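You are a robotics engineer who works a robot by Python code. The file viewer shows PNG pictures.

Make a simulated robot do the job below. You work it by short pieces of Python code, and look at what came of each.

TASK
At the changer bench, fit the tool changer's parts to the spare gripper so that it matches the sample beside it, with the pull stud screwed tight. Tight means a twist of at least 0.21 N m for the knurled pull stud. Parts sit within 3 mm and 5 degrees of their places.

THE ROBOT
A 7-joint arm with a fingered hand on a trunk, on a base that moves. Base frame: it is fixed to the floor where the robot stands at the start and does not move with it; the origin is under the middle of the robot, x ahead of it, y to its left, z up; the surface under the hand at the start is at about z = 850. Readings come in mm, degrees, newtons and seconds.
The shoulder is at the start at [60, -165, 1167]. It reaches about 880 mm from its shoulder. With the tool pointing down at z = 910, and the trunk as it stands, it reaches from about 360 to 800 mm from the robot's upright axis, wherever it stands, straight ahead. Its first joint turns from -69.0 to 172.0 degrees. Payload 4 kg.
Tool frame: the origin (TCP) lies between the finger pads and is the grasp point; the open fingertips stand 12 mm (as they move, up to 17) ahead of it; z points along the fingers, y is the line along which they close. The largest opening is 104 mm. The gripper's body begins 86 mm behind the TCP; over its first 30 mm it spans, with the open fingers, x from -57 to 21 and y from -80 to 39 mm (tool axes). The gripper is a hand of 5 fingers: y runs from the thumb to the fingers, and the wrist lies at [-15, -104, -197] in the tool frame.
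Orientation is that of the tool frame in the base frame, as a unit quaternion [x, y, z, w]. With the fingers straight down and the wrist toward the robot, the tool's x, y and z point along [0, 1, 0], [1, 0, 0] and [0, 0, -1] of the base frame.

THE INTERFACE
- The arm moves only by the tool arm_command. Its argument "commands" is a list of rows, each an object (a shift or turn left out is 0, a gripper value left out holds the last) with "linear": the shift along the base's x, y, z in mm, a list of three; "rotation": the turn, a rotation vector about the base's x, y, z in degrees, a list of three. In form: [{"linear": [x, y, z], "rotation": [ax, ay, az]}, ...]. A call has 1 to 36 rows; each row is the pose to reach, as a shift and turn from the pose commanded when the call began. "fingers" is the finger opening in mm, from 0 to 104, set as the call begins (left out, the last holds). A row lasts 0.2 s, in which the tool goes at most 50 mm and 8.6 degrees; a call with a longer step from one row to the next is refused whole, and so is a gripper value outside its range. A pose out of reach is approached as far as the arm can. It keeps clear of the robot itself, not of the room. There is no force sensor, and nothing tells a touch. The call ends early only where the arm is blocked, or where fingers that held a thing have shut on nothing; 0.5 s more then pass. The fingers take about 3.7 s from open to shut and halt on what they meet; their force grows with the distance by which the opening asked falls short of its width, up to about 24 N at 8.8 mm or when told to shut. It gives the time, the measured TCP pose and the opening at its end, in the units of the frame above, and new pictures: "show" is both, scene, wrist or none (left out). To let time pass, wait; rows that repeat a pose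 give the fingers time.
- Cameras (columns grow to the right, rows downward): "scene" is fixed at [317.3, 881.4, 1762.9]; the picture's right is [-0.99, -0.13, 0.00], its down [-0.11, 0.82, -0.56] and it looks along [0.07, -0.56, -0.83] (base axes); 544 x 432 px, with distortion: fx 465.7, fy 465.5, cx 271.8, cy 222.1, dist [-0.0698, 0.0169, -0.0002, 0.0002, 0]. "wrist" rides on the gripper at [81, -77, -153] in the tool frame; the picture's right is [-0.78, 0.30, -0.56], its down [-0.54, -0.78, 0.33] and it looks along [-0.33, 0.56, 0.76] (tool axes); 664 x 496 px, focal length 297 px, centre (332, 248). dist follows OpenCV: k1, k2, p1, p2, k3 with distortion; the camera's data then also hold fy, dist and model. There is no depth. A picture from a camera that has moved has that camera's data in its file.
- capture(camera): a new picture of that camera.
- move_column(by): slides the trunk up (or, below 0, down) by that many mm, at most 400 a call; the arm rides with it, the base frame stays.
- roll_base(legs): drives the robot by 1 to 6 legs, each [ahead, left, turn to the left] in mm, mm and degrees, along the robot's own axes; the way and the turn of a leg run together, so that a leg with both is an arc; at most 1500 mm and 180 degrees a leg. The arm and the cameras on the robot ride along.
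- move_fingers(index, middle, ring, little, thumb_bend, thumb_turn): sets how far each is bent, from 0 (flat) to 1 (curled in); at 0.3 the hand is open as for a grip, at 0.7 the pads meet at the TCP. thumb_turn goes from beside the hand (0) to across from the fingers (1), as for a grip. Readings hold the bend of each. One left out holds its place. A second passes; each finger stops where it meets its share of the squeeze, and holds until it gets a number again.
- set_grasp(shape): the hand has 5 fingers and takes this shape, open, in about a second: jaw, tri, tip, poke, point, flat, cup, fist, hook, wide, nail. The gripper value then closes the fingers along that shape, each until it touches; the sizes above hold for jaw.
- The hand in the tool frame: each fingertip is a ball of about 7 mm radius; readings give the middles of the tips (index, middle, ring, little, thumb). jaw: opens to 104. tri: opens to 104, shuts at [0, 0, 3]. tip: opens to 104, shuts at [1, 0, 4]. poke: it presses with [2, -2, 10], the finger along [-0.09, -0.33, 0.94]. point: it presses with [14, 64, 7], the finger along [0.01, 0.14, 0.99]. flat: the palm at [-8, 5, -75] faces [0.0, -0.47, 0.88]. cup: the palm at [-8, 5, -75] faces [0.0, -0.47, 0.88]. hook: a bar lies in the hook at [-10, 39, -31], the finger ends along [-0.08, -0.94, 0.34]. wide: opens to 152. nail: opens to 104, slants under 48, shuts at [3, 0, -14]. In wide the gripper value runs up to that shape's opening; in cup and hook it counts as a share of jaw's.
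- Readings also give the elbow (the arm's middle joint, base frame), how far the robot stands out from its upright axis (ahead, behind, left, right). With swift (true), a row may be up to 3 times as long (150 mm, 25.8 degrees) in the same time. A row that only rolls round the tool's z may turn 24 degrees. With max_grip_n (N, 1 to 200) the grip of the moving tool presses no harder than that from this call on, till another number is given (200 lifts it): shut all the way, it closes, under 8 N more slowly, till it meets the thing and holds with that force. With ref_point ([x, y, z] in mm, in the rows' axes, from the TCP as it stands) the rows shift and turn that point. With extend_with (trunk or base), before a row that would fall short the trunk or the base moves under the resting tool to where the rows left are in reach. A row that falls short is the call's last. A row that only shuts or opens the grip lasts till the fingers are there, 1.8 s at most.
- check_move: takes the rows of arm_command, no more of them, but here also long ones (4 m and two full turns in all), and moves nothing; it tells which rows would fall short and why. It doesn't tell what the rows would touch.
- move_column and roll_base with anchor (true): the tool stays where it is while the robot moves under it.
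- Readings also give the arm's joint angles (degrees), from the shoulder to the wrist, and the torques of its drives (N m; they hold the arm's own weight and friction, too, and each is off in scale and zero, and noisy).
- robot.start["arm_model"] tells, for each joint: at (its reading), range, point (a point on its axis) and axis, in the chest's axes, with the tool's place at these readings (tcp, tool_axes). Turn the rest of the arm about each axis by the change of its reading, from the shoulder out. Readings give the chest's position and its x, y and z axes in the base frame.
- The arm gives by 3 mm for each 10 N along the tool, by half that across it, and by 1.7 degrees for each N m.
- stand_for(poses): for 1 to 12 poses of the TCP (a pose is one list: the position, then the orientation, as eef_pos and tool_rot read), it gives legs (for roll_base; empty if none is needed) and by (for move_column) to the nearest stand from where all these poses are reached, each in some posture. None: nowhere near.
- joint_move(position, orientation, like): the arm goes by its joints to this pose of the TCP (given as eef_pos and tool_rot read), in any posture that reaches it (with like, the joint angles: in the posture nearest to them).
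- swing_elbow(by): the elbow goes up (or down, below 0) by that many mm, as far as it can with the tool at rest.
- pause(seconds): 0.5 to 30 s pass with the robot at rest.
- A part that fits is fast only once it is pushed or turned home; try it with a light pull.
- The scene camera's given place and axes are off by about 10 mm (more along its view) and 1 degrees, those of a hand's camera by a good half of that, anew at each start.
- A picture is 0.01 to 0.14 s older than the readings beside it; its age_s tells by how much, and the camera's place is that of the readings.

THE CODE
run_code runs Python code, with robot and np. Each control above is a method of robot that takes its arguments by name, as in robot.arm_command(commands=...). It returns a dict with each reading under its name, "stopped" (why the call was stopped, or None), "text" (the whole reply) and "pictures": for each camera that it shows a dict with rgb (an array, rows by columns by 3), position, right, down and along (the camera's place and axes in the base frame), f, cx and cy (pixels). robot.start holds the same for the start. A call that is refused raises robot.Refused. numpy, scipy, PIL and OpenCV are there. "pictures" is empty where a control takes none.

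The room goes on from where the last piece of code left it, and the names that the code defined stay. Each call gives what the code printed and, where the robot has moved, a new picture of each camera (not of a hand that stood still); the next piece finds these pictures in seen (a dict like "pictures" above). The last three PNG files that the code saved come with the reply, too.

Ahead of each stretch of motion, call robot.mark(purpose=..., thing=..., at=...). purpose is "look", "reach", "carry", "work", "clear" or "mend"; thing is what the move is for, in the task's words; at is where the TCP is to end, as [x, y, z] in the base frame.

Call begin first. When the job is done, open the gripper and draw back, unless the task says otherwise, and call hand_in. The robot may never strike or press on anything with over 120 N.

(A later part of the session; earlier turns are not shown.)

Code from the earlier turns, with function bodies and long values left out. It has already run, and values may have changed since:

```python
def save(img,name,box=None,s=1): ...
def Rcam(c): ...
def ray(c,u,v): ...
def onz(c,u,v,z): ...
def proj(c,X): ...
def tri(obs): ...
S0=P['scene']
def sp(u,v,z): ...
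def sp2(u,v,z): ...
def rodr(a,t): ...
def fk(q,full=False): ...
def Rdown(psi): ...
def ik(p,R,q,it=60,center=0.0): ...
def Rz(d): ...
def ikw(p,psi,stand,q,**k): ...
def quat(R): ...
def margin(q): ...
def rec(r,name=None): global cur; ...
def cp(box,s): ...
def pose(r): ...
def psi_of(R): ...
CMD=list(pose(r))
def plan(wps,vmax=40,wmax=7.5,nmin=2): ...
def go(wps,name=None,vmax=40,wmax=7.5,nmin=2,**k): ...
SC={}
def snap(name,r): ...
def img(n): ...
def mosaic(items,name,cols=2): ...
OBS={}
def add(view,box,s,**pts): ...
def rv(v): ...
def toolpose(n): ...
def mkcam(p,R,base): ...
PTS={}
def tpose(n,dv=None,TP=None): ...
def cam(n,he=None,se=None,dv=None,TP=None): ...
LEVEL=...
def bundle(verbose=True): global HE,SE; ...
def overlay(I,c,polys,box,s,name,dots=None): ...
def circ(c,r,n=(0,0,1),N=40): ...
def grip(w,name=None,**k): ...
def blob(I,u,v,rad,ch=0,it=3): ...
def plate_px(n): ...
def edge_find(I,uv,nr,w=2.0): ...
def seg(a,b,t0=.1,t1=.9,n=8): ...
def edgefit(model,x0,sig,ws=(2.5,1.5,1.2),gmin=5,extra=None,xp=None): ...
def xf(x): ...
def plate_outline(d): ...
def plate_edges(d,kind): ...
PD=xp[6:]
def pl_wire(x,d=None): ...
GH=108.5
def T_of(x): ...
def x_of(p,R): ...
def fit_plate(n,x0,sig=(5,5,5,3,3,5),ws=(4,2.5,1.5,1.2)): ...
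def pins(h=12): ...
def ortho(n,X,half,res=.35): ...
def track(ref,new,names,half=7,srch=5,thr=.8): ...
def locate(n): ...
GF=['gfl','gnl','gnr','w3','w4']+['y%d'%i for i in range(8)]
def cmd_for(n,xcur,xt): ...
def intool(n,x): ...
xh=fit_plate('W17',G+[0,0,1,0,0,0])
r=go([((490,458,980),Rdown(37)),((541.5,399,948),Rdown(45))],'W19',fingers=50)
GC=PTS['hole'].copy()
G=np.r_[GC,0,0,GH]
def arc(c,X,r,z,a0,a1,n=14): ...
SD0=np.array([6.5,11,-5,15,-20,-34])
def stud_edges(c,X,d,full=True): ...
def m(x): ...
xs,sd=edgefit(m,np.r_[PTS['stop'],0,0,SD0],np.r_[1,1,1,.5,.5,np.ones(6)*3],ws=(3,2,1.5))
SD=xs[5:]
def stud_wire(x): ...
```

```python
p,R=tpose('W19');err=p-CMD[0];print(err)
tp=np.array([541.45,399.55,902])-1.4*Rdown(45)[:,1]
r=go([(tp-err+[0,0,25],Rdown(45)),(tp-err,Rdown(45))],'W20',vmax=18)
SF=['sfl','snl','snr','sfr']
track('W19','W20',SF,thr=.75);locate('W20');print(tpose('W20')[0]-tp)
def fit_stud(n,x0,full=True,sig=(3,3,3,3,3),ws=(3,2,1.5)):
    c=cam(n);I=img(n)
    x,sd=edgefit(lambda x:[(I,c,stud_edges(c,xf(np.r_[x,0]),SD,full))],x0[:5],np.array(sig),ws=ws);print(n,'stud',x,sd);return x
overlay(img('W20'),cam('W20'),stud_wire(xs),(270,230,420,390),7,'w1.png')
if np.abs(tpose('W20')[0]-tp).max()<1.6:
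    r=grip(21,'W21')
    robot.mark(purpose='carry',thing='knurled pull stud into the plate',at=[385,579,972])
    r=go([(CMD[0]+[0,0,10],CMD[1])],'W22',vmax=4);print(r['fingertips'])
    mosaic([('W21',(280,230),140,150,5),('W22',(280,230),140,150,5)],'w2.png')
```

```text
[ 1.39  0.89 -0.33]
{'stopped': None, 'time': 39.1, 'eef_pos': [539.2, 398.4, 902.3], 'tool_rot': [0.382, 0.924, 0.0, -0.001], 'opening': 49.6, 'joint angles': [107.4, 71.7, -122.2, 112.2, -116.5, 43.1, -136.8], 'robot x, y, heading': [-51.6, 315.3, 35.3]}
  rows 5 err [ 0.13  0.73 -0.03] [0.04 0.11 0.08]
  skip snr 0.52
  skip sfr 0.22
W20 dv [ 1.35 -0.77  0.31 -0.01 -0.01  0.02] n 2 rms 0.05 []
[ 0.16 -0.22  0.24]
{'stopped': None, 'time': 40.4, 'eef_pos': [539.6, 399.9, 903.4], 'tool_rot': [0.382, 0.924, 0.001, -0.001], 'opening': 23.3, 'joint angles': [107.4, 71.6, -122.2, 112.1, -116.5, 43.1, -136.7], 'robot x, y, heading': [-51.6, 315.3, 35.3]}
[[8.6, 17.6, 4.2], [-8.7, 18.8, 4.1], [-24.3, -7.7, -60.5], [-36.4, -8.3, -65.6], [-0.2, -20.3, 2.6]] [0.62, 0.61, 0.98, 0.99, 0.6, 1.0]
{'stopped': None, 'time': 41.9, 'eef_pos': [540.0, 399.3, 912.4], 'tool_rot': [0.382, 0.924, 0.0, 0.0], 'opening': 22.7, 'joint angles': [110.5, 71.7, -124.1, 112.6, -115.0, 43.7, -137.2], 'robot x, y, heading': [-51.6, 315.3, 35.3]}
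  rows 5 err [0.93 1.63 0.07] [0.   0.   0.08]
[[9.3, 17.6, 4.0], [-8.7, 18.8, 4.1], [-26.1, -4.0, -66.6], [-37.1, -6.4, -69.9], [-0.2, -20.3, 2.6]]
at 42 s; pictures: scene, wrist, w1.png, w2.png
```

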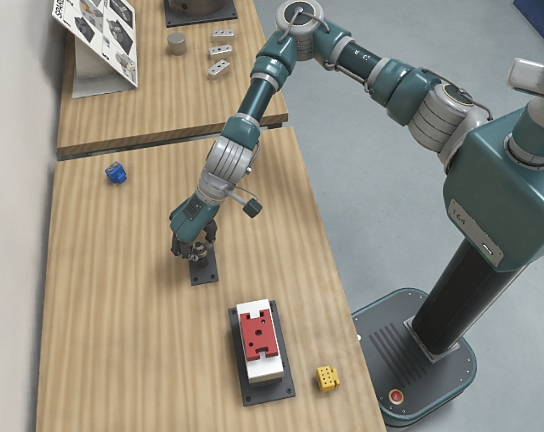

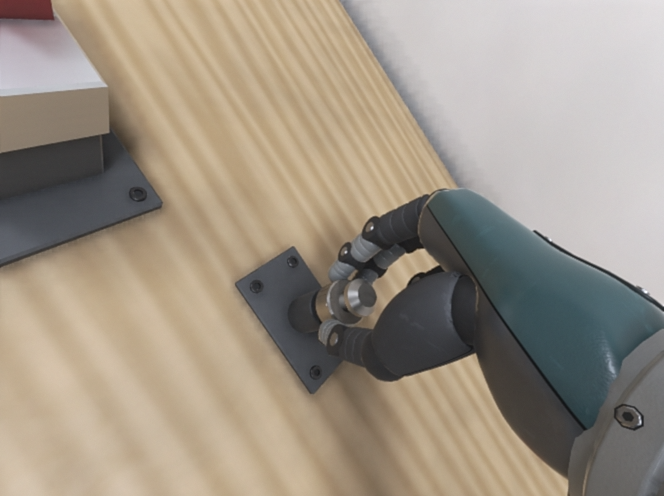

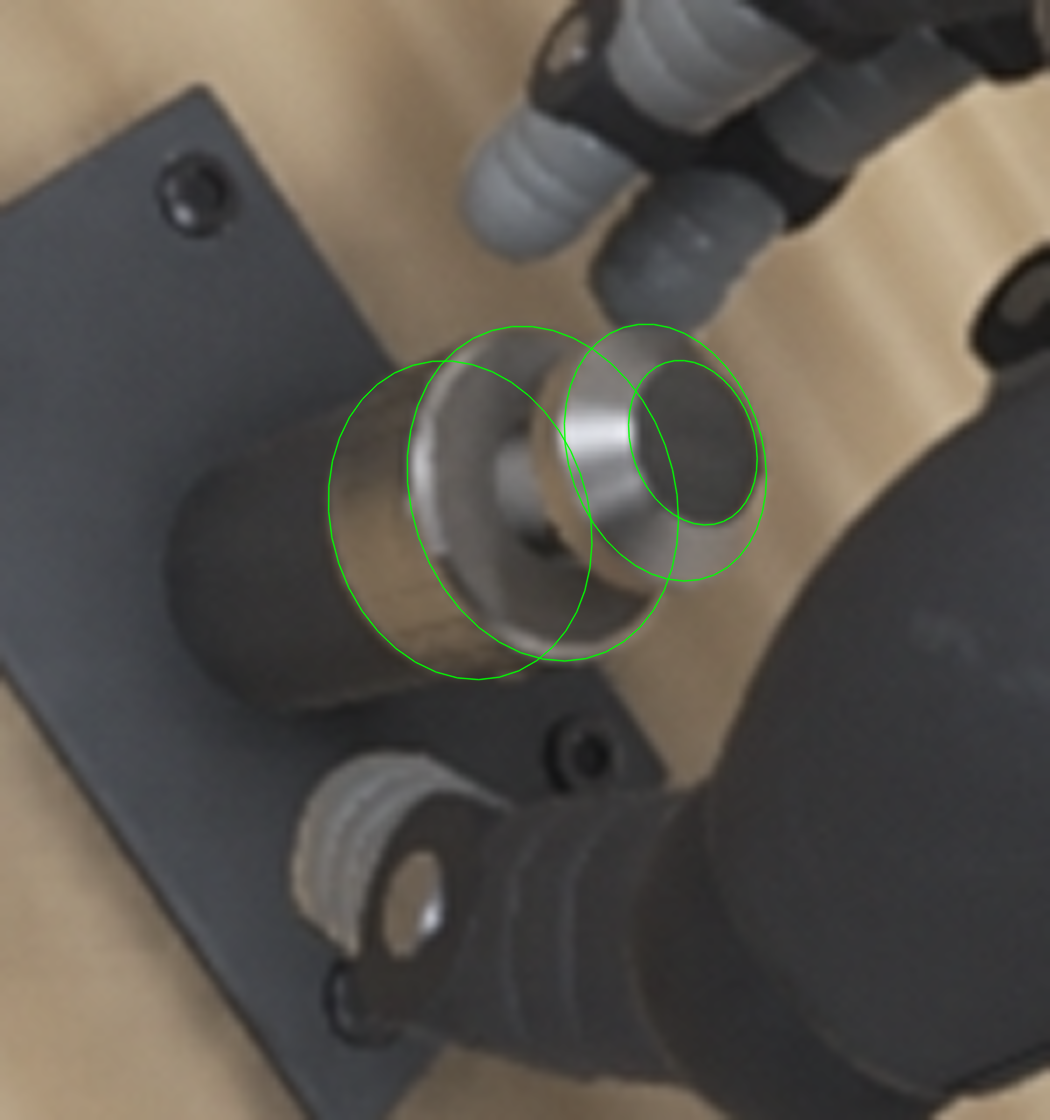

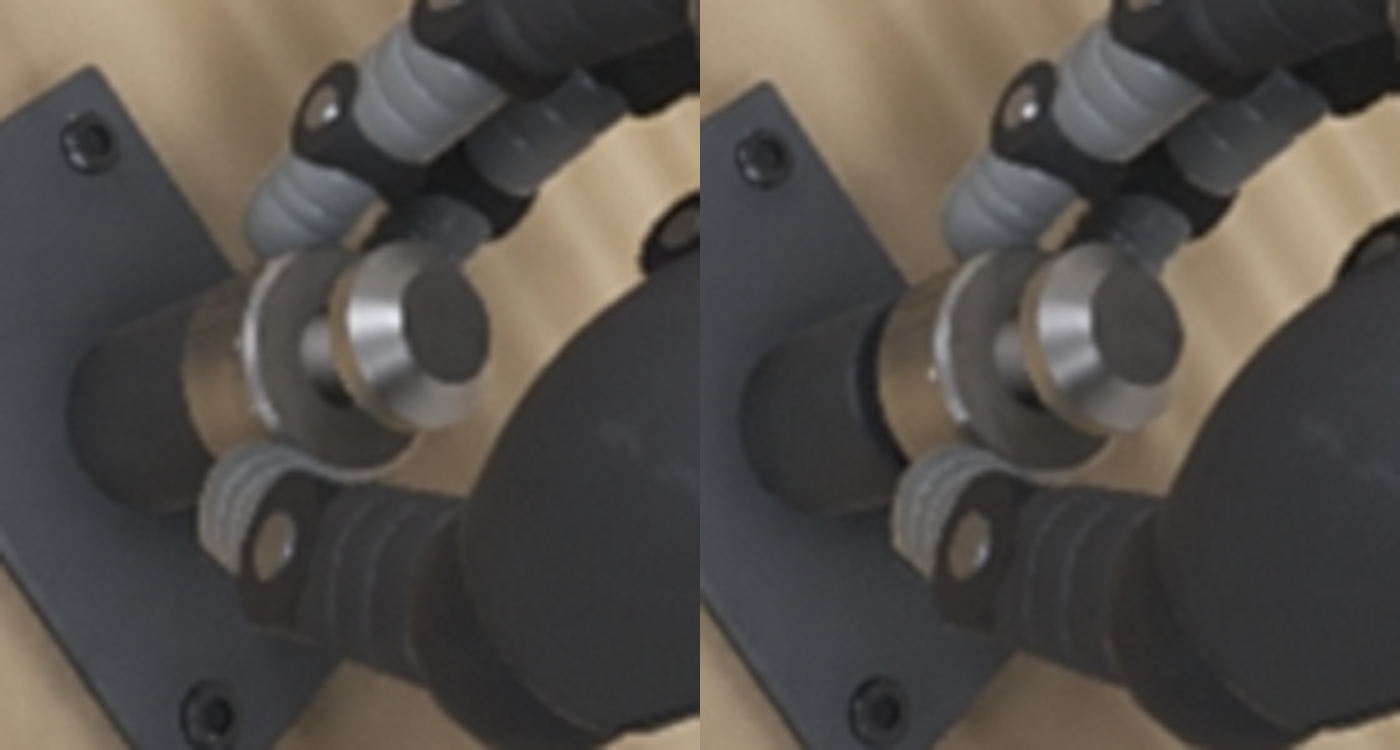

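```python
r=go([(CMD[0]+[0,0,35],CMD[1])],'W23',vmax=8)
if not r['stopped']:
    wps=[((520,425,990),Rdown(50)),((440,515,1016),Rdown(62)),((384.5,578,1012),Rdown(70))]
    print(robot.check_move(commands=plan(wps,25))['text'])
    r=go(wps,'W24',vmax=25);print(r['text'])
    mosaic([('W23',(260,230),150,150,5),('W24',(260,230),150,150,5)],'w2.png')
```

```text
{'stopped': None, 'time': 43.6, 'eef_pos': [540.4, 398.1, 947.1], 'tool_rot': [0.382, 0.924, 0.0, 0.0], 'opening': 23.8, 'joint angles': [114.0, 72.7, -121.5, 113.3, -109.7, 48.2, -141.1], 'robot x, y, heading': [-51.6, 315.3, 35.3]}
  rows 6 err [ 1.33  0.43 -0.23] [0.   0.   0.08]
every row is in reach
fingertips at the last pose, as now bent (base frame): [[382.0, 597.0, 1008.0], [400.0, 592.0, 1009.0], [407.0, 566.0, 1078.0], [418.0, 560.0, 1083.0], [378.0, 560.0, 1009.0]]
{'stopped': None, 'time': 46.7, 'eef_pos': [385.7, 579.5, 1011.5], 'tool_rot': [0.173, 0.985, 0.003, -0.003], 'opening': 23.6, 'joint angles': [115.2, 45.1, -112.2, 117.2, -101.2, 49.0, -135.7], 'robot x, y, heading': [-51.6, 315.3, 35.3]}
  rows 13 err [ 1.2  1.5 -0.5] [0.4  0.28 0.08]
time: 46.7
eef_pos: [385.7, 579.5, 1011.5]
tool_rot: [0.173, 0.985, 0.003, -0.003]
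opening: 23.6
shape: tri
bend: [0.62, 0.61, 1.0, 1.0, 0.6, 1.0]
fingertips: [[8.5, 17.5, 4.1], [-8.4, 19.2, 3.5], [-23.9, -5.7, -62.8], [-36.9, -5.8, -68.0], [1.0, -21.2, 2.9]]
joint angles: [115.2, 45.1, -112.2, 117.2, -101.2, 49.0, -135.7]
joint torques: [13.52, -0.55, 5.78, -2.48, -0.64, -0.78, -0.47]
elbow: [407.6, 165.7, 1267.5]
joints allow a turn about the tool's z of: [340.0, -20.0]
trunk travel left (down, up): [-661.0, 249.0]
robot x, y, heading: [-51.6, 315.3, 35.3]
stands out: [569.0, 240.0, 240.0, 469.0]
chest position: [-51.5, 315.6, 1166.7]
chest axes: [[0.8173, 0.5761, -0.0027], [-0.5761, 0.8174, 0.0023], [0.0035, -0.0004, 1.0]]
at 47 s; pictures: scene, wrist, w2.png
```

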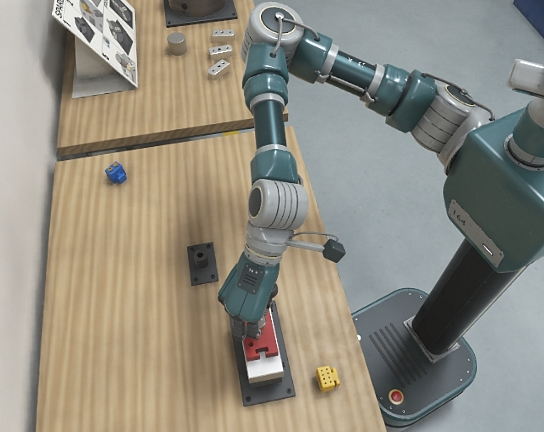

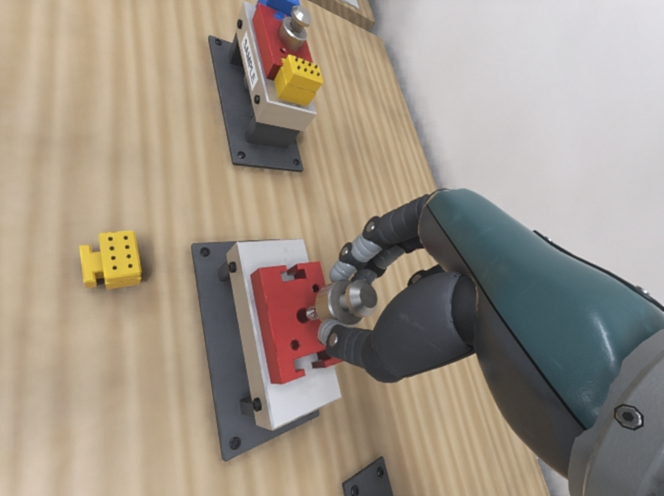

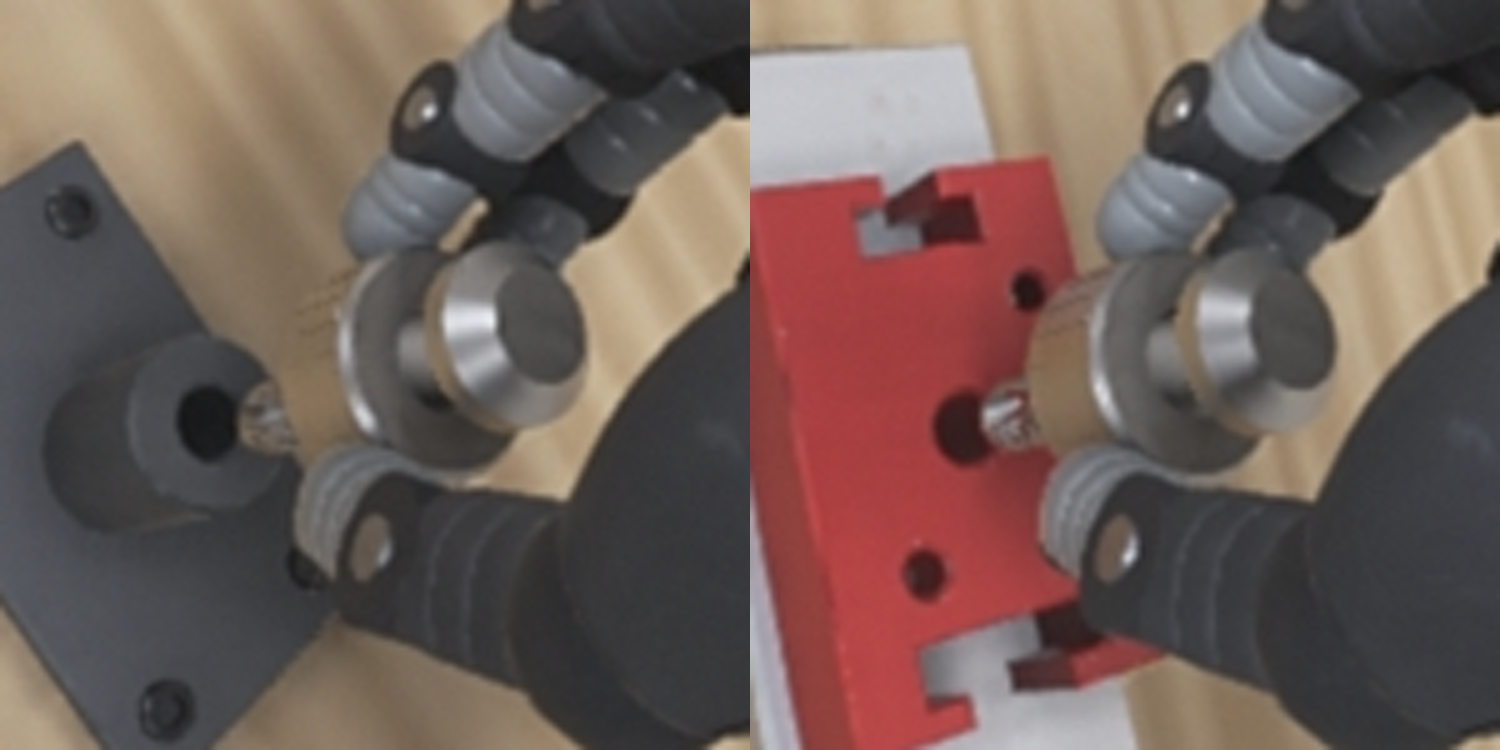

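```python
track('W12','W24',GF,thr=.7)
add('W24',(260,230),5,qh1=(279,291),qh2=(176,575))
for k,(u,v),rad in(('qc',(267,299),12),('qh1',(257.5,262),8),('qh2',(281.5,331),8)): OBS[('W18',k)]=tuple(blob(img('W18'),u,v,rad))
LEVEL.append(['qc','qh1','qh2'])
OBS.pop(('S','stop'));OBS.pop(('S','w3'))
bundle(['hole','stop','qh1','qh2','y0','gnl','gnr'])
GC=PTS['hole'].copy();G=np.r_[GC,0,0,GH]
def vis_edges(outline,z0,z1,c,X,step=2.5,minlen=3):
    """top edges, plus bottom and upright edges of the faces turned to the camera"""
    E=[];n=len(outline);area=np.sum(outline[:,0]*np.roll(outline[:,1],-1)-np.roll(outline[:,0],-1)*outline[:,1])
    for i in range(n):
        a,b=outline[i],outline[(i+1)%n];L=np.linalg.norm(b-a)
        if L<minlen: continue
        t=min(.3,1.8/L);k=max(2,int(L/step));E.append(seg([*a,z1],[*b,z1],t,1-t,k))
        nr=np.sign(area)*np.array([b[1]-a[1],a[0]-b[0],0])/L;mid=np.r_[(a+b)/2,z0];d=c['position']-X(mid)
        if (X(mid+nr)-X(mid))@d/np.linalg.norm(d)>.15 and L>17 and z0 is not None: E.append(seg([*a,z0],[*b,z0],t,1-t,k))
    return E
def clip_edges(E,c,X,bad):
    out=[]
    for e in E:
        uv=proj(c,X(e));ok=~bad(uv)
        if ok.sum()>=2: out.append(e[ok])
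    return out
Xp=xf(G+[0,0,.8,0,0,0]);EE={}
for n,bad in(('W18',lambda uv:uv[:,0]>999),('W24',lambda uv:(uv[:,0]>313)&(uv[:,1]>282)&(uv[:,1]<352+(uv[:,0]-320)*.3))):
    EE[n]=clip_edges(vis_edges(plate_outline(PD),0,PD[2],cam(n),Xp),cam(n),Xp,bad)
PLATE,sd=edgefit(lambda x:[(img(n),cam(n),[xf(x)(e) for e in EE[n]]) for n in EE],G+[0,0,.8,0,0,0],np.array([2,2,2,.1,.1,1]));print(PLATE,PLATE-G,sd)
for n in('W20','W21','W22','W23','W24'):
    p,R=tpose(n);x=fit_stud(n,np.r_[p+R@[0,1.4,-23.4],0,0]);X=xf(np.r_[x,0]);print('  top in tool',R.T@(x[:3]-p),'tip',R.T@(X([0,0,-62])-p))
print('tip',X([0,0,-62]))
overlay(img('W24'),cam('W24'),stud_wire(x)+[(X(circ([0,0,z],4.7)),(255,255,0)) for z in(-62,)]+pl_wire(PLATE)[:1]+[(circ(xf(PLATE)([0,0,PD[2]]),5.6),(0,255,0))],(245,250,385,390),8,'w1.png')
save(img('W24'),'w2.png',(230,0,340,130),8)
```

```text
skip gfl 0.09
W0 rms 0.13 [] [ 0.58 -0.24  0.55  0.1   0.1  -0.12]
W1 rms 0.11 [] [ 0.76 -0.09 -1.25  0.06 -0.03 -0.07]
W11 rms 0.02 [] [-0.02 -0.   -0.02  0.    0.   -0.  ]
W12 rms 0.1 [] [ 0.15 -0.02  0.25  0.01 -0.04 -0.02]
W13 rms 0.03 [] [-0.25 -0.23  0.36 -0.    0.01  0.02]
W18 rms 0.11 [] [-0.37  0.61 -0.44  0.02 -0.01  0.05]
W19 rms 0.15 [] [-0.38 -0.17 -0.25 -0.06 -0.02 -0.  ]
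W2 rms 0.09 [] [ 0.08  0.07 -0.16 -0.01  0.01  0.02]
W20 rms 0.07 [] [ 0.81 -0.49  0.26 -0.01 -0.02 -0.  ]
W24 rms 0.07 [] [ 0.01  0.19 -0.19  0.02  0.01 -0.1 ]
W3 rms 0.12 [] [ 0.41 -0.21  0.51  0.01 -0.01  0.02]
W4 rms 0.19 [] [ 0.1   0.04 -0.28  0.01 -0.03  0.  ]
W5 rms 0.1 [] [-0.47  0.31  0.   -0.    0.03  0.04]
S rms 0.17 [] 
HE [ 6.45 -2.66  1.23  0.48 -0.1  -0.49] [0.5  0.47 0.73 0.08 0.09 0.11]
SE [ -0.08 -10.8   -2.05   0.41  -0.36  -0.07]
gnl [319.96 651.03 861.06] [0.45 0.45 1.22]
gnr [376.48 482.9  860.88] [0.41 0.52 1.23]
hole [385.36 579.47 934.77] [0.49 0.36 1.09]
qh1 [395.18 603.58 957.7 ] [0.61 0.4  1.18]
qh2 [379.85 557.96 957.45] [0.51 0.34 1.17]
stop [540.96 399.4  925.37] [0.35 0.29 0.85]
y0 [255.03 636.34 891.5 ] [0.47 0.46 1.11]
edge rms 0.28 med 0.19 314 / 329
[385.39 579.99 936.37  -0.02   0.01 108.62] [ 0.04  0.52  1.6  -0.02  0.01  0.12] [0.04 0.03 0.08 0.08 0.07 0.04]
edge rms 0.38 med 0.18 68 / 74
W20 stud [543.4  399.19 923.15   0.54   1.8 ] [0.33 0.06 0.38 0.23 0.29]
  top in tool [ -1.9    2.74 -20.96] tip [-0.21  1.82 41.01]
edge rms 0.45 med 0.22 61 / 74
W21 stud [542.34 399.85 923.47   0.83   1.74] [0.37 0.07 0.43 0.27 0.31]
  top in tool [ -2.15   1.76 -20.74] tip [-0.32  1.01 41.23]
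edge rms 0.49 med 0.31 64 / 74
W22 stud [541.94 399.04 932.15   0.32   0.33] [0.41 0.07 0.49 0.29 0.33]
  top in tool [ -1.67   1.46 -19.61] tip [-1.22  1.42 42.39]
edge rms 0.6 med 0.35 62 / 74
W23 stud [548.32 397.89 961.58   0.25  -2.3 ] [0.47 0.1  0.54 0.34 0.46]
  top in tool [ -6.33   5.49 -13.86] tip [-7.96  7.4  48.09]
edge rms 0.42 med 0.19 64 / 74
W24 stud [ 389.04  580.33 1031.34    0.36    3.56] [0.3  0.13 0.38 0.25 0.29]
  top in tool [ -2.63   1.43 -19.81] tip [ 0.65  0.24 42.09]
tip [385.19 580.72 969.46]
at 47 s; pictures: w1.png, w2.png
```

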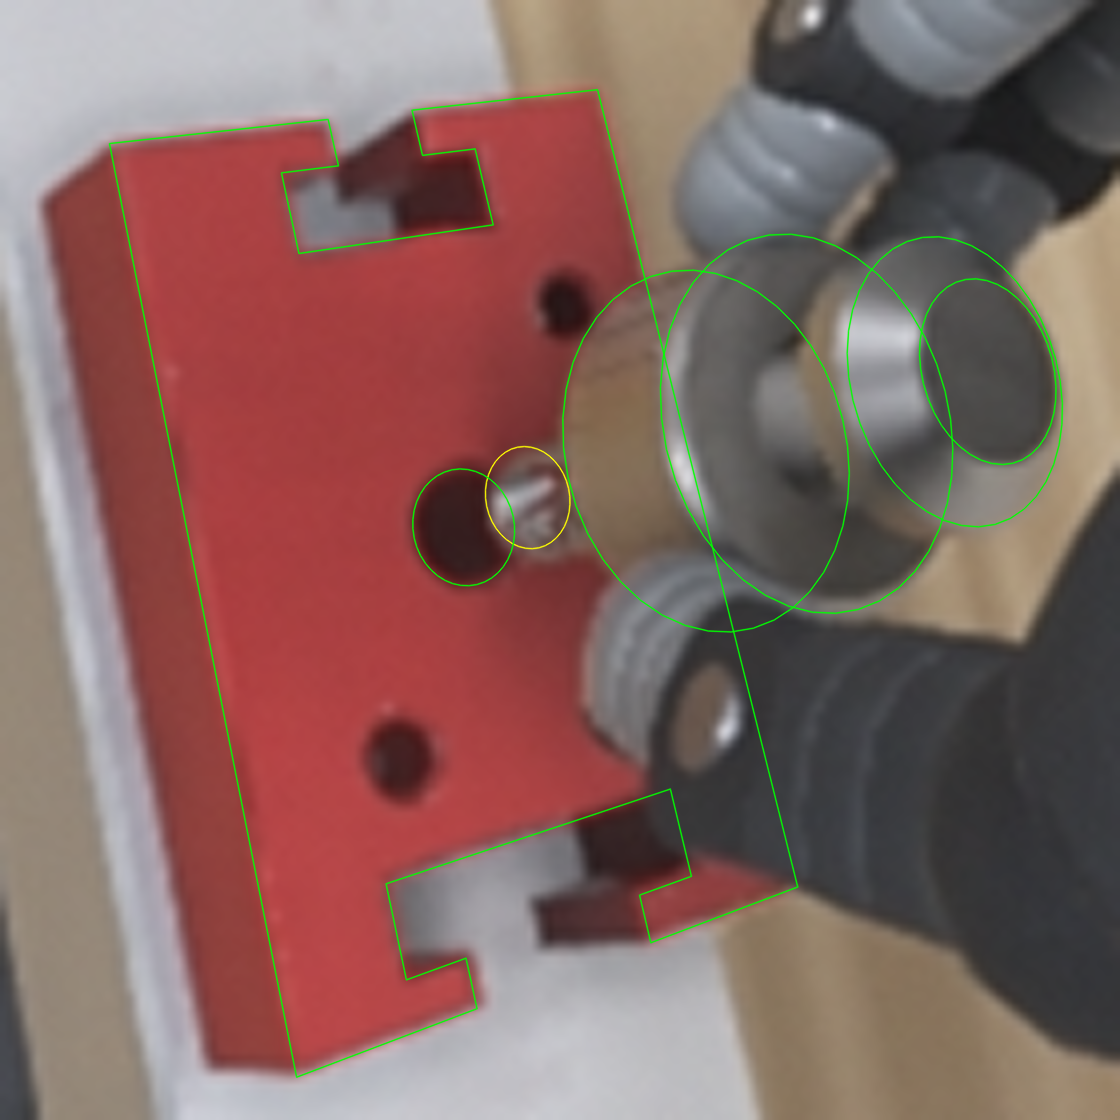

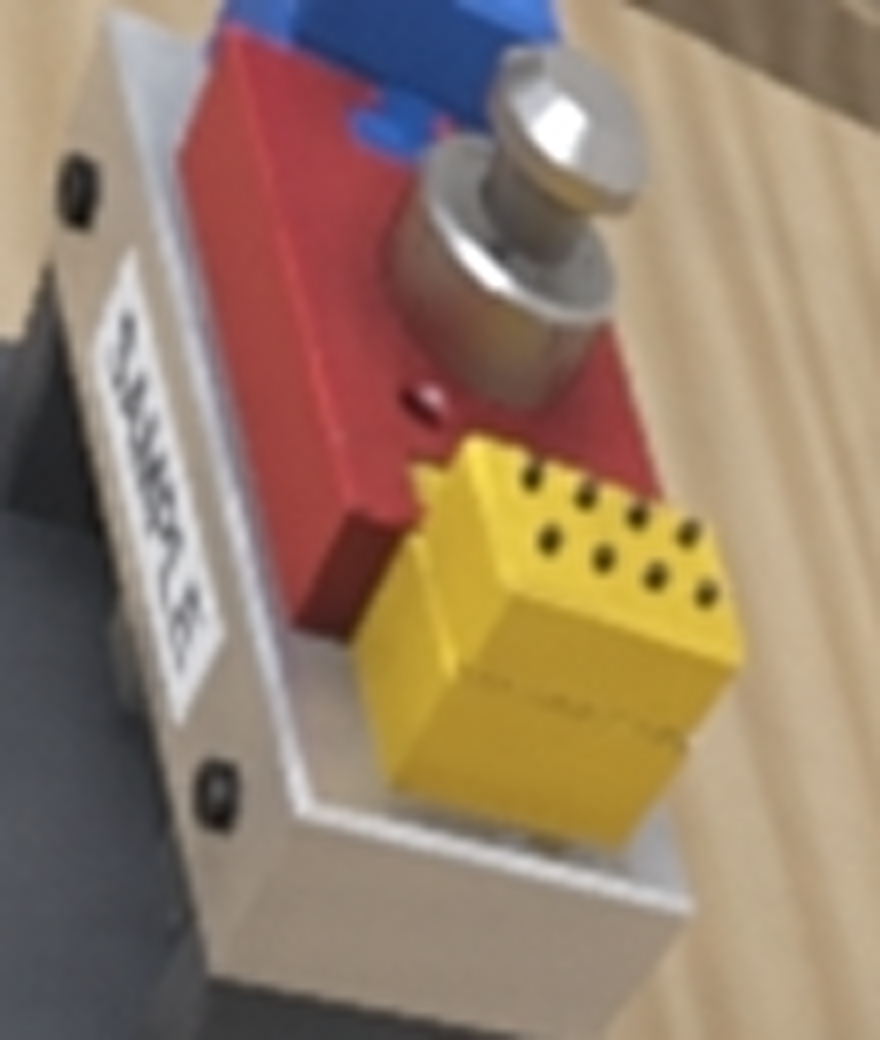

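```python
def m(x): return [(img(n),cam(n),stud_edges(cam(n),xf(np.r_[x[:5],0]),x[5:],n!='W3')) for n in('W19','W3','W0','W20')]
xs,sd=edgefit(m,np.r_[PTS['stop'],0,0,SD],np.r_[1,1,1,.5,.5,np.ones(6)*3],ws=(2,1.5));print(xs)
sdn,sd=edgefit(lambda d:[(img('W20'),cam('W20'),stud_edges(cam('W20'),xf(np.r_[xs[:5],0]),d))],xs[5:],np.ones(6),ws=(1.5,1.2));print(sdn);SD=sdn
p,R=tpose('W20');print('collar in tool before grip',R.T@(xf(np.r_[xs[:5],0])([0,0,-27])-p))
def fit_held(n,col=(-.3,-.2,3.8),s=.5,ws=(3,2,1.5),tilt=(0,0)):
    c=cam(n);I=img(n);p,R=tpose(n);x0=np.r_[p+R@np.array(col)+rv([*tilt,0])@[0,0,27],tilt]
    d=p+R@np.array(col)-c['position'];d/=np.linalg.norm(d)
    x,sd=edgefit(lambda x:[(I,c,stud_edges(c,xf(np.r_[x,0]),SD))],x0,np.array([4,4,4,4,4.]),ws=ws,extra=lambda x:np.full(40,(xf(np.r_[x,0])([0,0,-27])-p-R@np.array(col))@d/s))
    X=xf(np.r_[x,0]);print(n,x,'collar in tool',R.T@(X([0,0,-27])-p),'tip',R.T@(X([0,0,-62])-p));return x
for n in('W21','W22','W23','W24'): x=fit_held(n)
X=xf(np.r_[x,0]);print(X([0,0,-62]))
overlay(img('W24'),cam('W24'),stud_wire(x)+[(X(circ([0,0,z],4.7)),(255,255,0)) for z in(-62,)]+[(circ(xf(PLATE)([0,0,PD[2]]),5.6),(0,255,0))],(285,270,385,340),12,'w1.png')
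mosaic([('W23',(295,295),40,40,16),('W24',(295,295),40,40,16)],'w2.png')
```

```text
edge rms 0.38 med 0.15 258 / 282
[541.02 399.39 925.84  -0.03  -0.24   6.86  11.04  -4.4   15.12 -20.32 -34.1 ]
edge rms 0.25 med 0.11 65 / 74
[  6.81  10.83  -4.34  15.04 -20.19 -34.34]
collar in tool before grip [-0.21  1.28  3.36]
edge rms 0.5 med 0.19 63 / 74
W21 [539.93 400.02 926.18   0.55  -0.14] collar in tool [-0.25  0.39  3.56] tip [-0.15  0.65 38.55]
edge rms 0.34 med 0.13 61 / 74
W22 [538.96 399.26 935.59  -0.77  -1.44] collar in tool [-0.16 -0.28  3.94] tip [-1.14 -0.02 38.93]
edge rms 0.35 med 0.21 59 / 74
W23 [539.87 398.54 970.93  -0.21  -0.33] collar in tool [-0.09  0.01  3.8 ] tip [-0.36  0.05 38.8 ]
edge rms 0.36 med 0.16 63 / 74
W24 [ 386.58  579.36 1034.38    0.4     1.76] collar in tool [ 0.02 -0.52  4.15] tip [ 0.85 -0.79 39.14]
[384.67 579.8  972.42]
at 47 s; pictures: w1.png, w2.png
```

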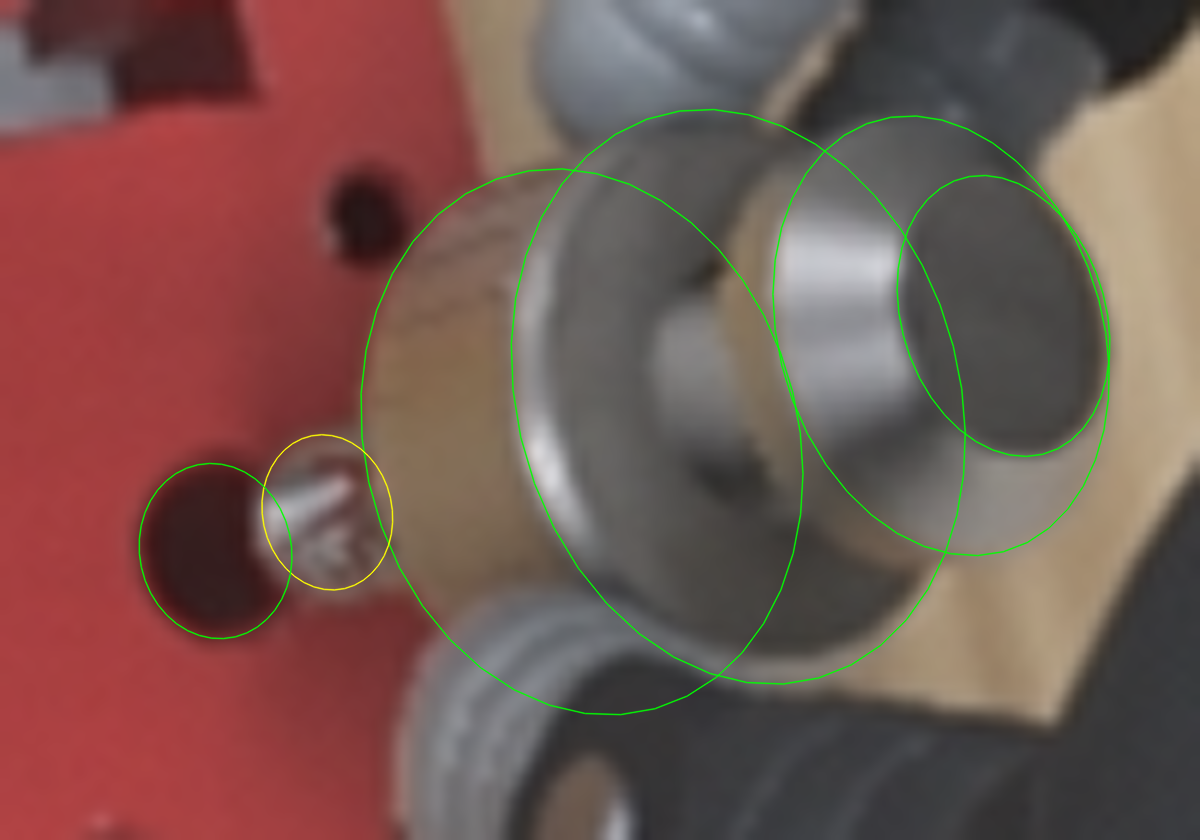

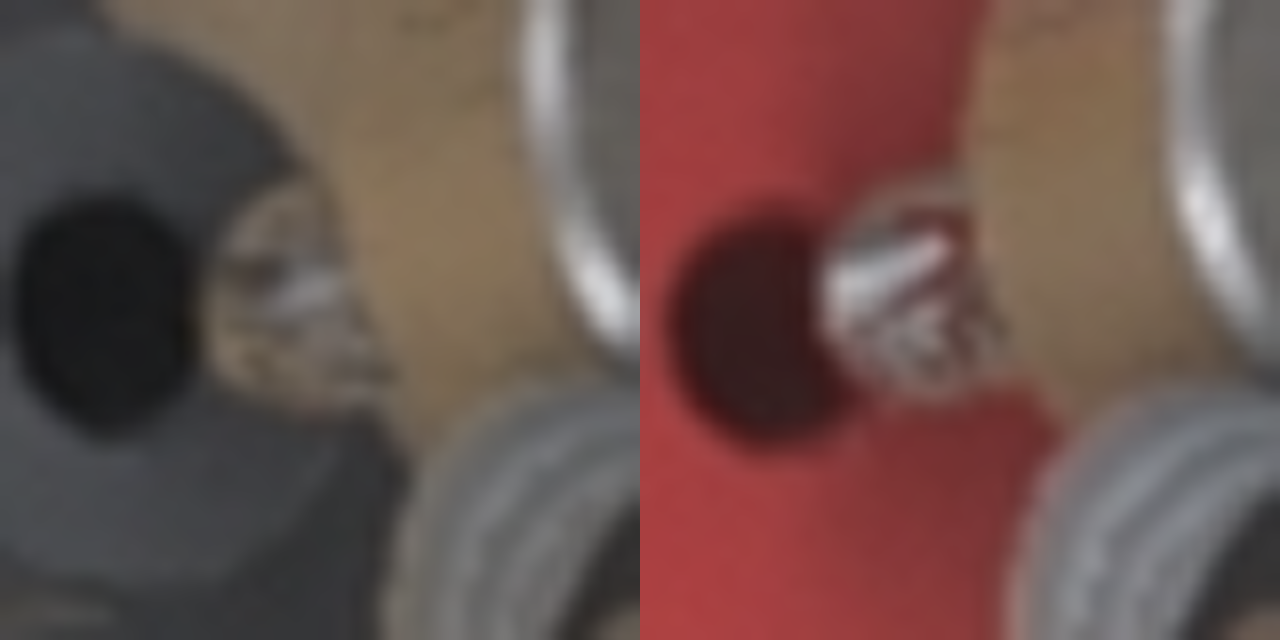

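```python
HC=np.array([385.4,579.85,957.5])
xcur=np.r_[384.8,579.2,972.4,0,1.4,0]
t=cmd_for('W24',xcur,np.r_[HC+[0,0,4],0,0,0])
r=go([t],'W25',vmax=6)
QF=['gnl','gnr','qh2']+['y%d'%i for i in range(8)]
track('W24','W25',QF,half=5.5);locate('W25');x=fit_held('W25');X=xf(np.r_[x,0]);print(X([0,0,-62])-HC,r['fingertips'],r['joint torques'])
overlay(img('W25'),cam('W25'),stud_wire(x)+[(X(circ([0,0,z],4.7)),(255,255,0)) for z in(-62,)]+[(circ(HC,5.9),(0,255,0))],(285,270,385,340),12,'w1.png')
mosaic([('W24',(295,295),40,40,16),('W25',(295,295),40,40,16)],'w2.png')
```

```text
{'stopped': None, 'time': 48.2, 'eef_pos': [386.2, 580.3, 1001.1], 'tool_rot': [0.174, 0.985, 0.005, 0.01], 'opening': 24.1, 'joint angles': [114.9, 44.3, -114.0, 118.1, -105.4, 48.1, -132.8], 'robot x, y, heading': [-51.6, 315.3, 35.3]}
  rows 4 err [ 2.06  1.65 -0.02] [ 0.37  0.17 -0.03]
W25 dv [ 0.06  0.28 -0.16  0.08  0.03 -0.06] n 11 rms 0.06 []
edge rms 0.34 med 0.12 61 / 74
W25 [ 385.07  580.51 1023.44   -0.34   -1.4 ] collar in tool [-0.28 -0.67  4.05] tip [-0.55 -1.02 39.05]
[1.19 0.29 3.96] [[8.9, 16.5, 3.9], [-8.9, 19.1, 4.4], [-25.6, -6.1, -61.4], [-36.2, -7.1, -67.2], [-0.9, -21.0, 3.0]] [13.9, -0.07, 6.1, -1.83, -0.72, -0.66, -0.42]
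at 48 s; pictures: scene, wrist, w1.png, w2.png
```

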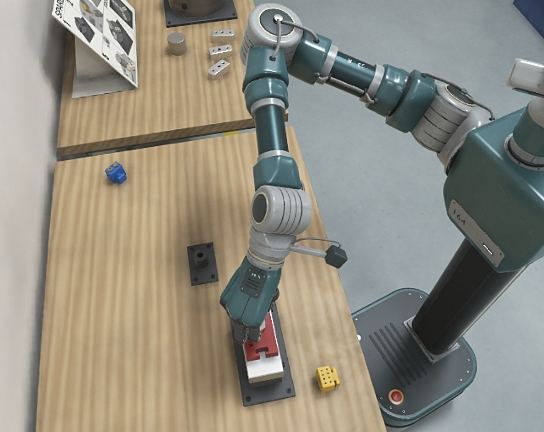

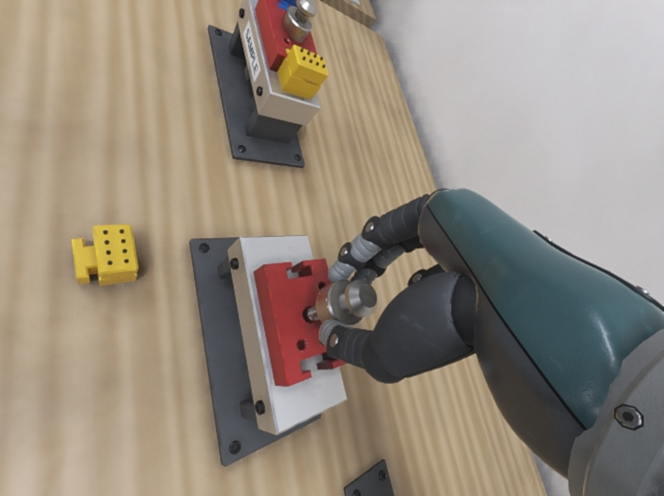

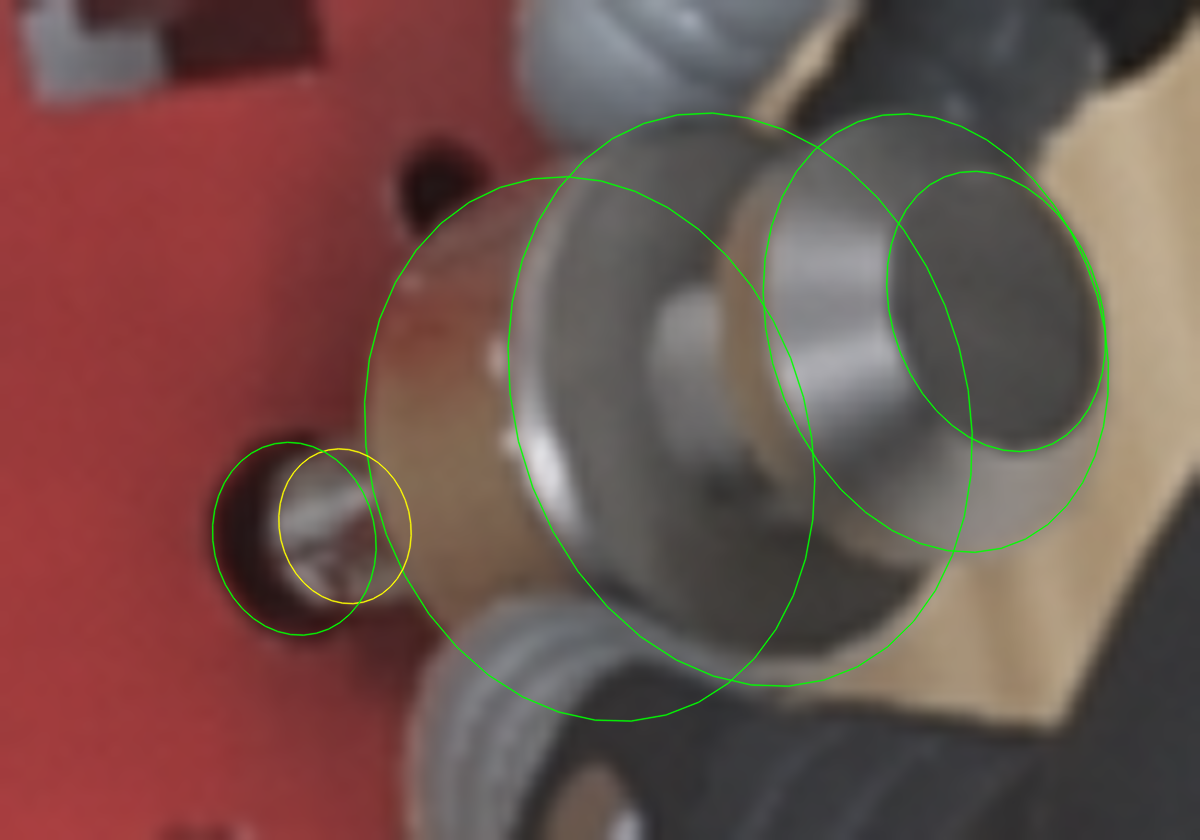

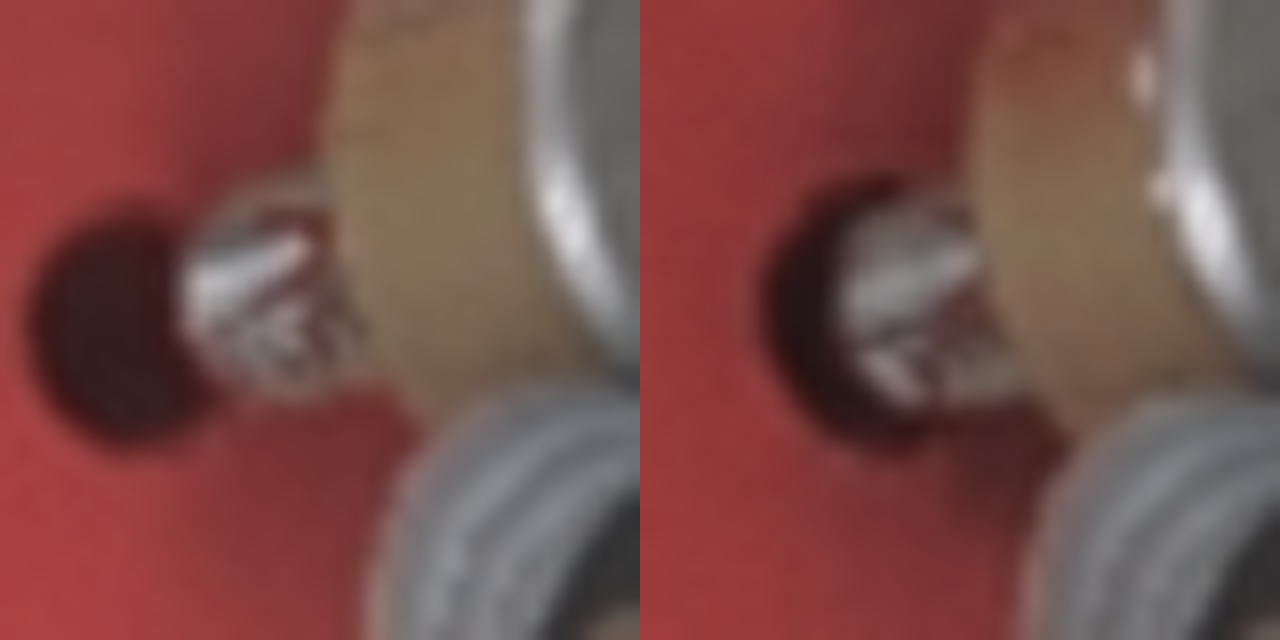

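```python
p,R=tpose('W25');err=p-CMD[0];print(p,err)
t1=cmd_for('W25',np.r_[HC+[.9,.2,4],0,-.8,0],np.r_[HC+[0,0,2],0,0,0])
Rerr=rv([-.35,-.2,0])
t2=(np.array([HC[0],HC[1],976.5])+Rdown(70)@[.2,.5,0]-err,Rerr@Rdown(70));print(t1[0],t2[0])
r=go([t1,t2],'W26',vmax=4)
track('W25','W26',QF,half=5.5);locate('W26');x=fit_held('W26');X=xf(np.r_[x,0]);print(X([0,0,-62])-HC,tpose('W26')[0],tpose('W26')[0]-CMD[0],r['fingertips'],r['joint torques'])
overlay(img('W26'),cam('W26'),stud_wire(x)+[(circ(HC,15),(255,0,255))],(265,245,405,375),8,'w1.png')
```

```text
[ 385.62  581.04 1000.5 ] [ 1.47  2.39 -0.62]
[383.79 578.45 999.12] [383.91 577.99 977.12]
{'stopped': None, 'time': 50.4, 'eef_pos': [384.6, 577.6, 977.7], 'tool_rot': [0.173, 0.985, -0.003, 0.003], 'opening': 22.7, 'joint angles': [112.3, 44.3, -114.8, 118.1, -107.9, 47.0, -131.8], 'robot x, y, heading': [-51.6, 315.4, 35.3]}
  rows 8 err [ 0.69 -0.39  0.58] [-0.05 -0.08  0.08]
  skip qh2 0.55
W26 dv [-0.01  0.39  0.02  0.05  0.   -0.1 ] n 10 rms 0.06 []
edge rms 0.46 med 0.16 66 / 74
W26 [ 384.68  578.95 1000.92    0.05   -0.54] collar in tool [-0.18 -0.11  3.85] tip [-0.27  0.1  38.85]
[ -0.14  -0.85 -18.58] [384.78 579.16 977.77] [0.87 1.16 0.65] [[8.7, 18.4, 4.3], [-9.0, 19.0, 4.2], [-25.3, -3.9, -63.4], [-36.9, -5.4, -70.0], [1.2, -19.0, 2.9]] [13.75, 0.68, 5.6, -1.52, -0.58, -0.39, -0.47]
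at 50 s; pictures: scene, wrist, w1.png
```

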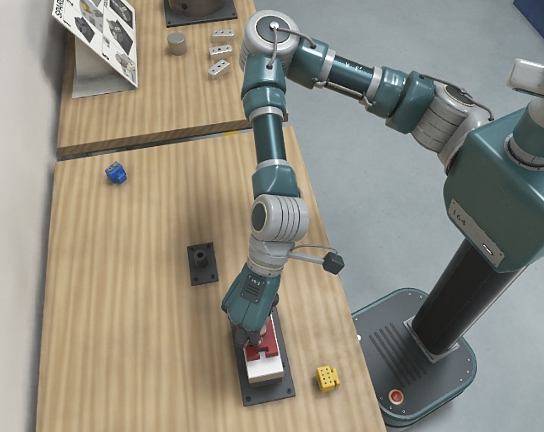

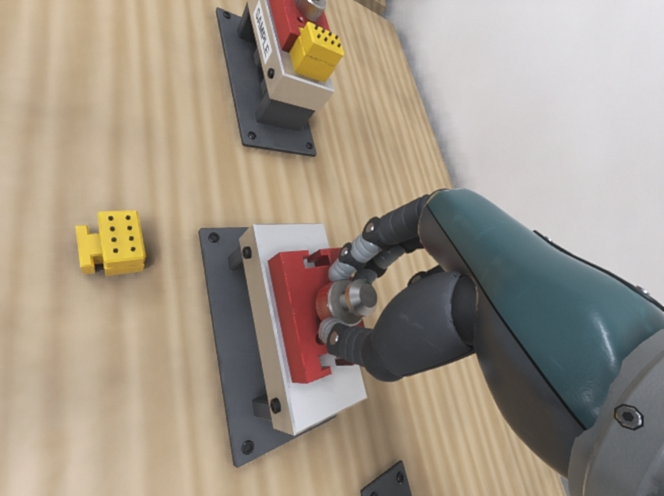

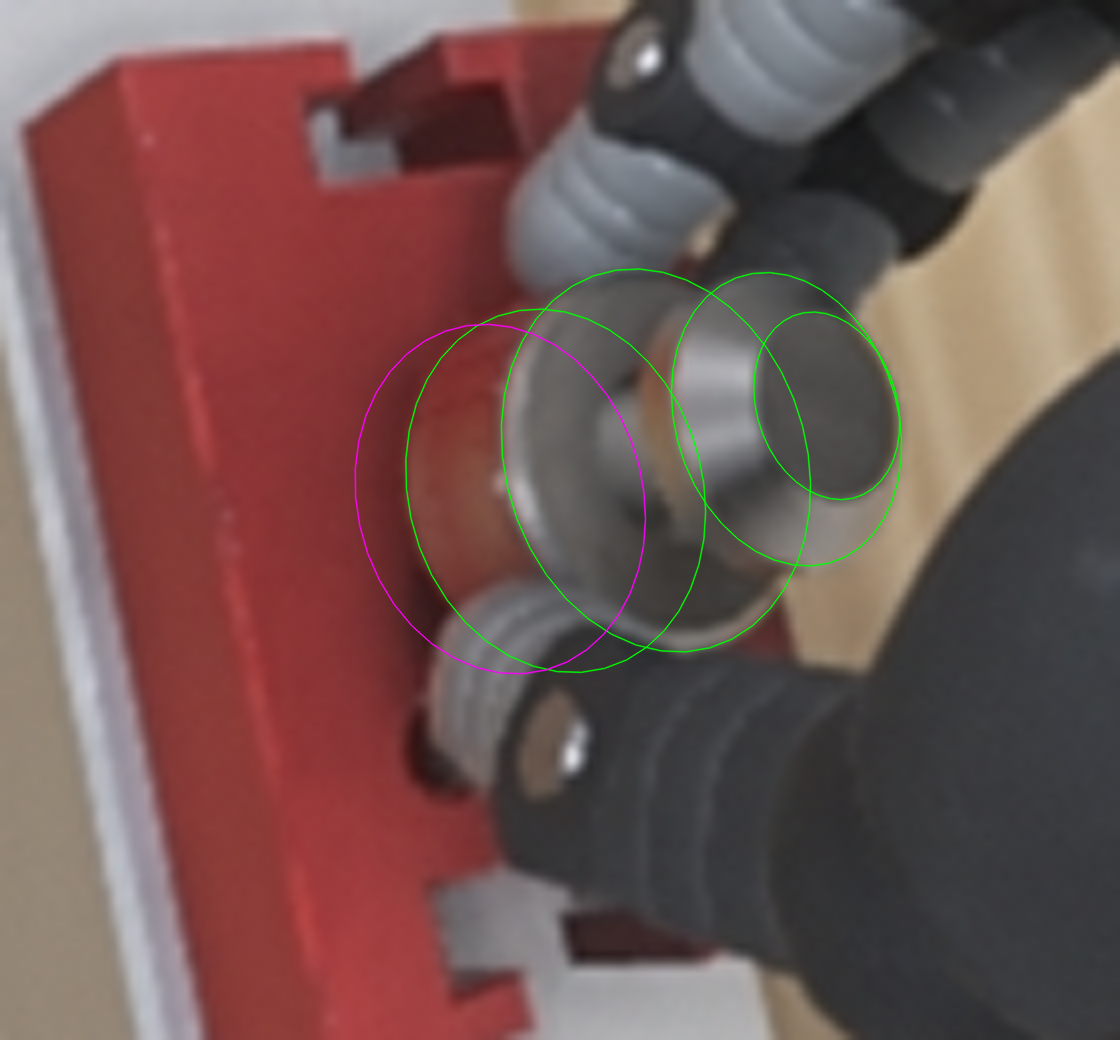

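```python
r=go([(CMD[0]+[.6,.7,-4],CMD[1])],'W27',vmax=2)
track('W26','W27',QF,half=5.5);locate('W27');x=fit_held('W27');X=xf(np.r_[x,0]);print(X([0,0,-34.3])-HC,tpose('W27')[0],tpose('W27')[0]-CMD[0],r['fingertips'],r['joint torques'])
overlay(img('W27'),cam('W27'),stud_wire(x)+[(circ(HC,15),(255,0,255))],(265,245,405,375),8,'w1.png')
rows=[{'rotation':[0,0,-20*(i+1)]} for i in range(12)];print(robot.check_move(commands=rows)['text'])
q=np.array(r['joint angles'])
for psi in range(90,-151,-20):
    q,e,er=ikw((385,580,972),psi,[-51.5,315.5,35.3,1166.5],q,center=0.1);print(psi,q.round(0),round(e,1),fk(q,True)[2][3].round(0))
```

```text
{'stopped': None, 'time': 51.7, 'eef_pos': [384.4, 579.4, 975.9], 'tool_rot': [0.174, 0.985, -0.002, 0.003], 'opening': 22.7, 'joint angles': [111.8, 44.0, -114.8, 117.6, -108.2, 46.8, -131.7], 'robot x, y, heading': [-51.7, 315.3, 35.3]}
  rows 4 err [-0.11  0.71  2.78] [ 0.06 -0.1  -0.04]
W27 dv [ 0.84  0.55  0.15  0.05  0.17 -0.01] n 11 rms 0.14 [('qh2', array([0.6, 0. ]))]
edge rms 0.45 med 0.12 65 / 74
W27 [385.71 579.54 999.17   0.25  -0.33] collar in tool [-0.56 -0.7   3.89] tip [-0.61 -0.42 38.89]
[ 0.51 -0.16  7.37] [385.57 580.52 976.06] [1.06 1.82 2.94] [[9.6, 17.2, 3.4], [-9.4, 18.1, 2.7], [-25.0, -5.4, -64.8], [-36.9, -6.1, -71.2], [1.0, -21.0, 3.2]] [11.81, -0.39, 3.87, -2.21, -0.5, -0.02, -0.62]
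every row is in reach
fingertips at the last pose, as now bent (base frame): [[370.0, 567.0, 969.0], [366.0, 585.0, 970.0], [385.0, 604.0, 1038.0], [384.0, 616.0, 1044.0], [406.0, 582.0, 970.0]]
90 [  94.   48.  -95.  111.  -94.   51. -169.] 0.0 [ 297. -405.   17.]
70 [  96.   47.  -97.  117. -112.   57. -137.] 0.0 [ 302. -400.   24.]
50 [  97.   43.  -97.  120. -122.   69. -110.] 0.0 [ 317. -383.   28.]
30 [ 102.   37. -103.  120. -122.   80.  -87.] 0.0 [ 337. -351.   56.]
10 [ 109.   28. -111.  116. -114.   87.  -65.] 0.0 [ 352. -307.   94.]
-10 [ 113.   20. -116.  109. -103.   91.  -48.] 0.0 [ 360. -263.  121.]
-30 [ 115.   14. -119.  101.  -90.   95.  -34.] 0.0 [ 365. -228.  132.]
-50 [ 114.   10. -121.   92.  -79.   99.  -22.] 0.0 [ 370. -204.  130.]
-70 [ 112.    7. -122.   83.  -69.  103.  -10.] 0.0 [ 375. -191.  120.]
-90 [ 110.    7. -121.   75.  -60.  106.    3.] 0.0 [ 380. -189.  106.]
-110 [ 107.    9. -119.   69.  -53.  108.   18.] 0.0 [ 384. -198.   89.]
-130 [ 104.   12. -115.   66.  -48.  107.   35.] 0.0 [ 386. -218.   72.]
-150 [ 101.   17. -109.   67.  -45.  103.   53.] 0.0 [ 383. -247.   55.]
at 52 s; pictures: scene, wrist, w1.png
```

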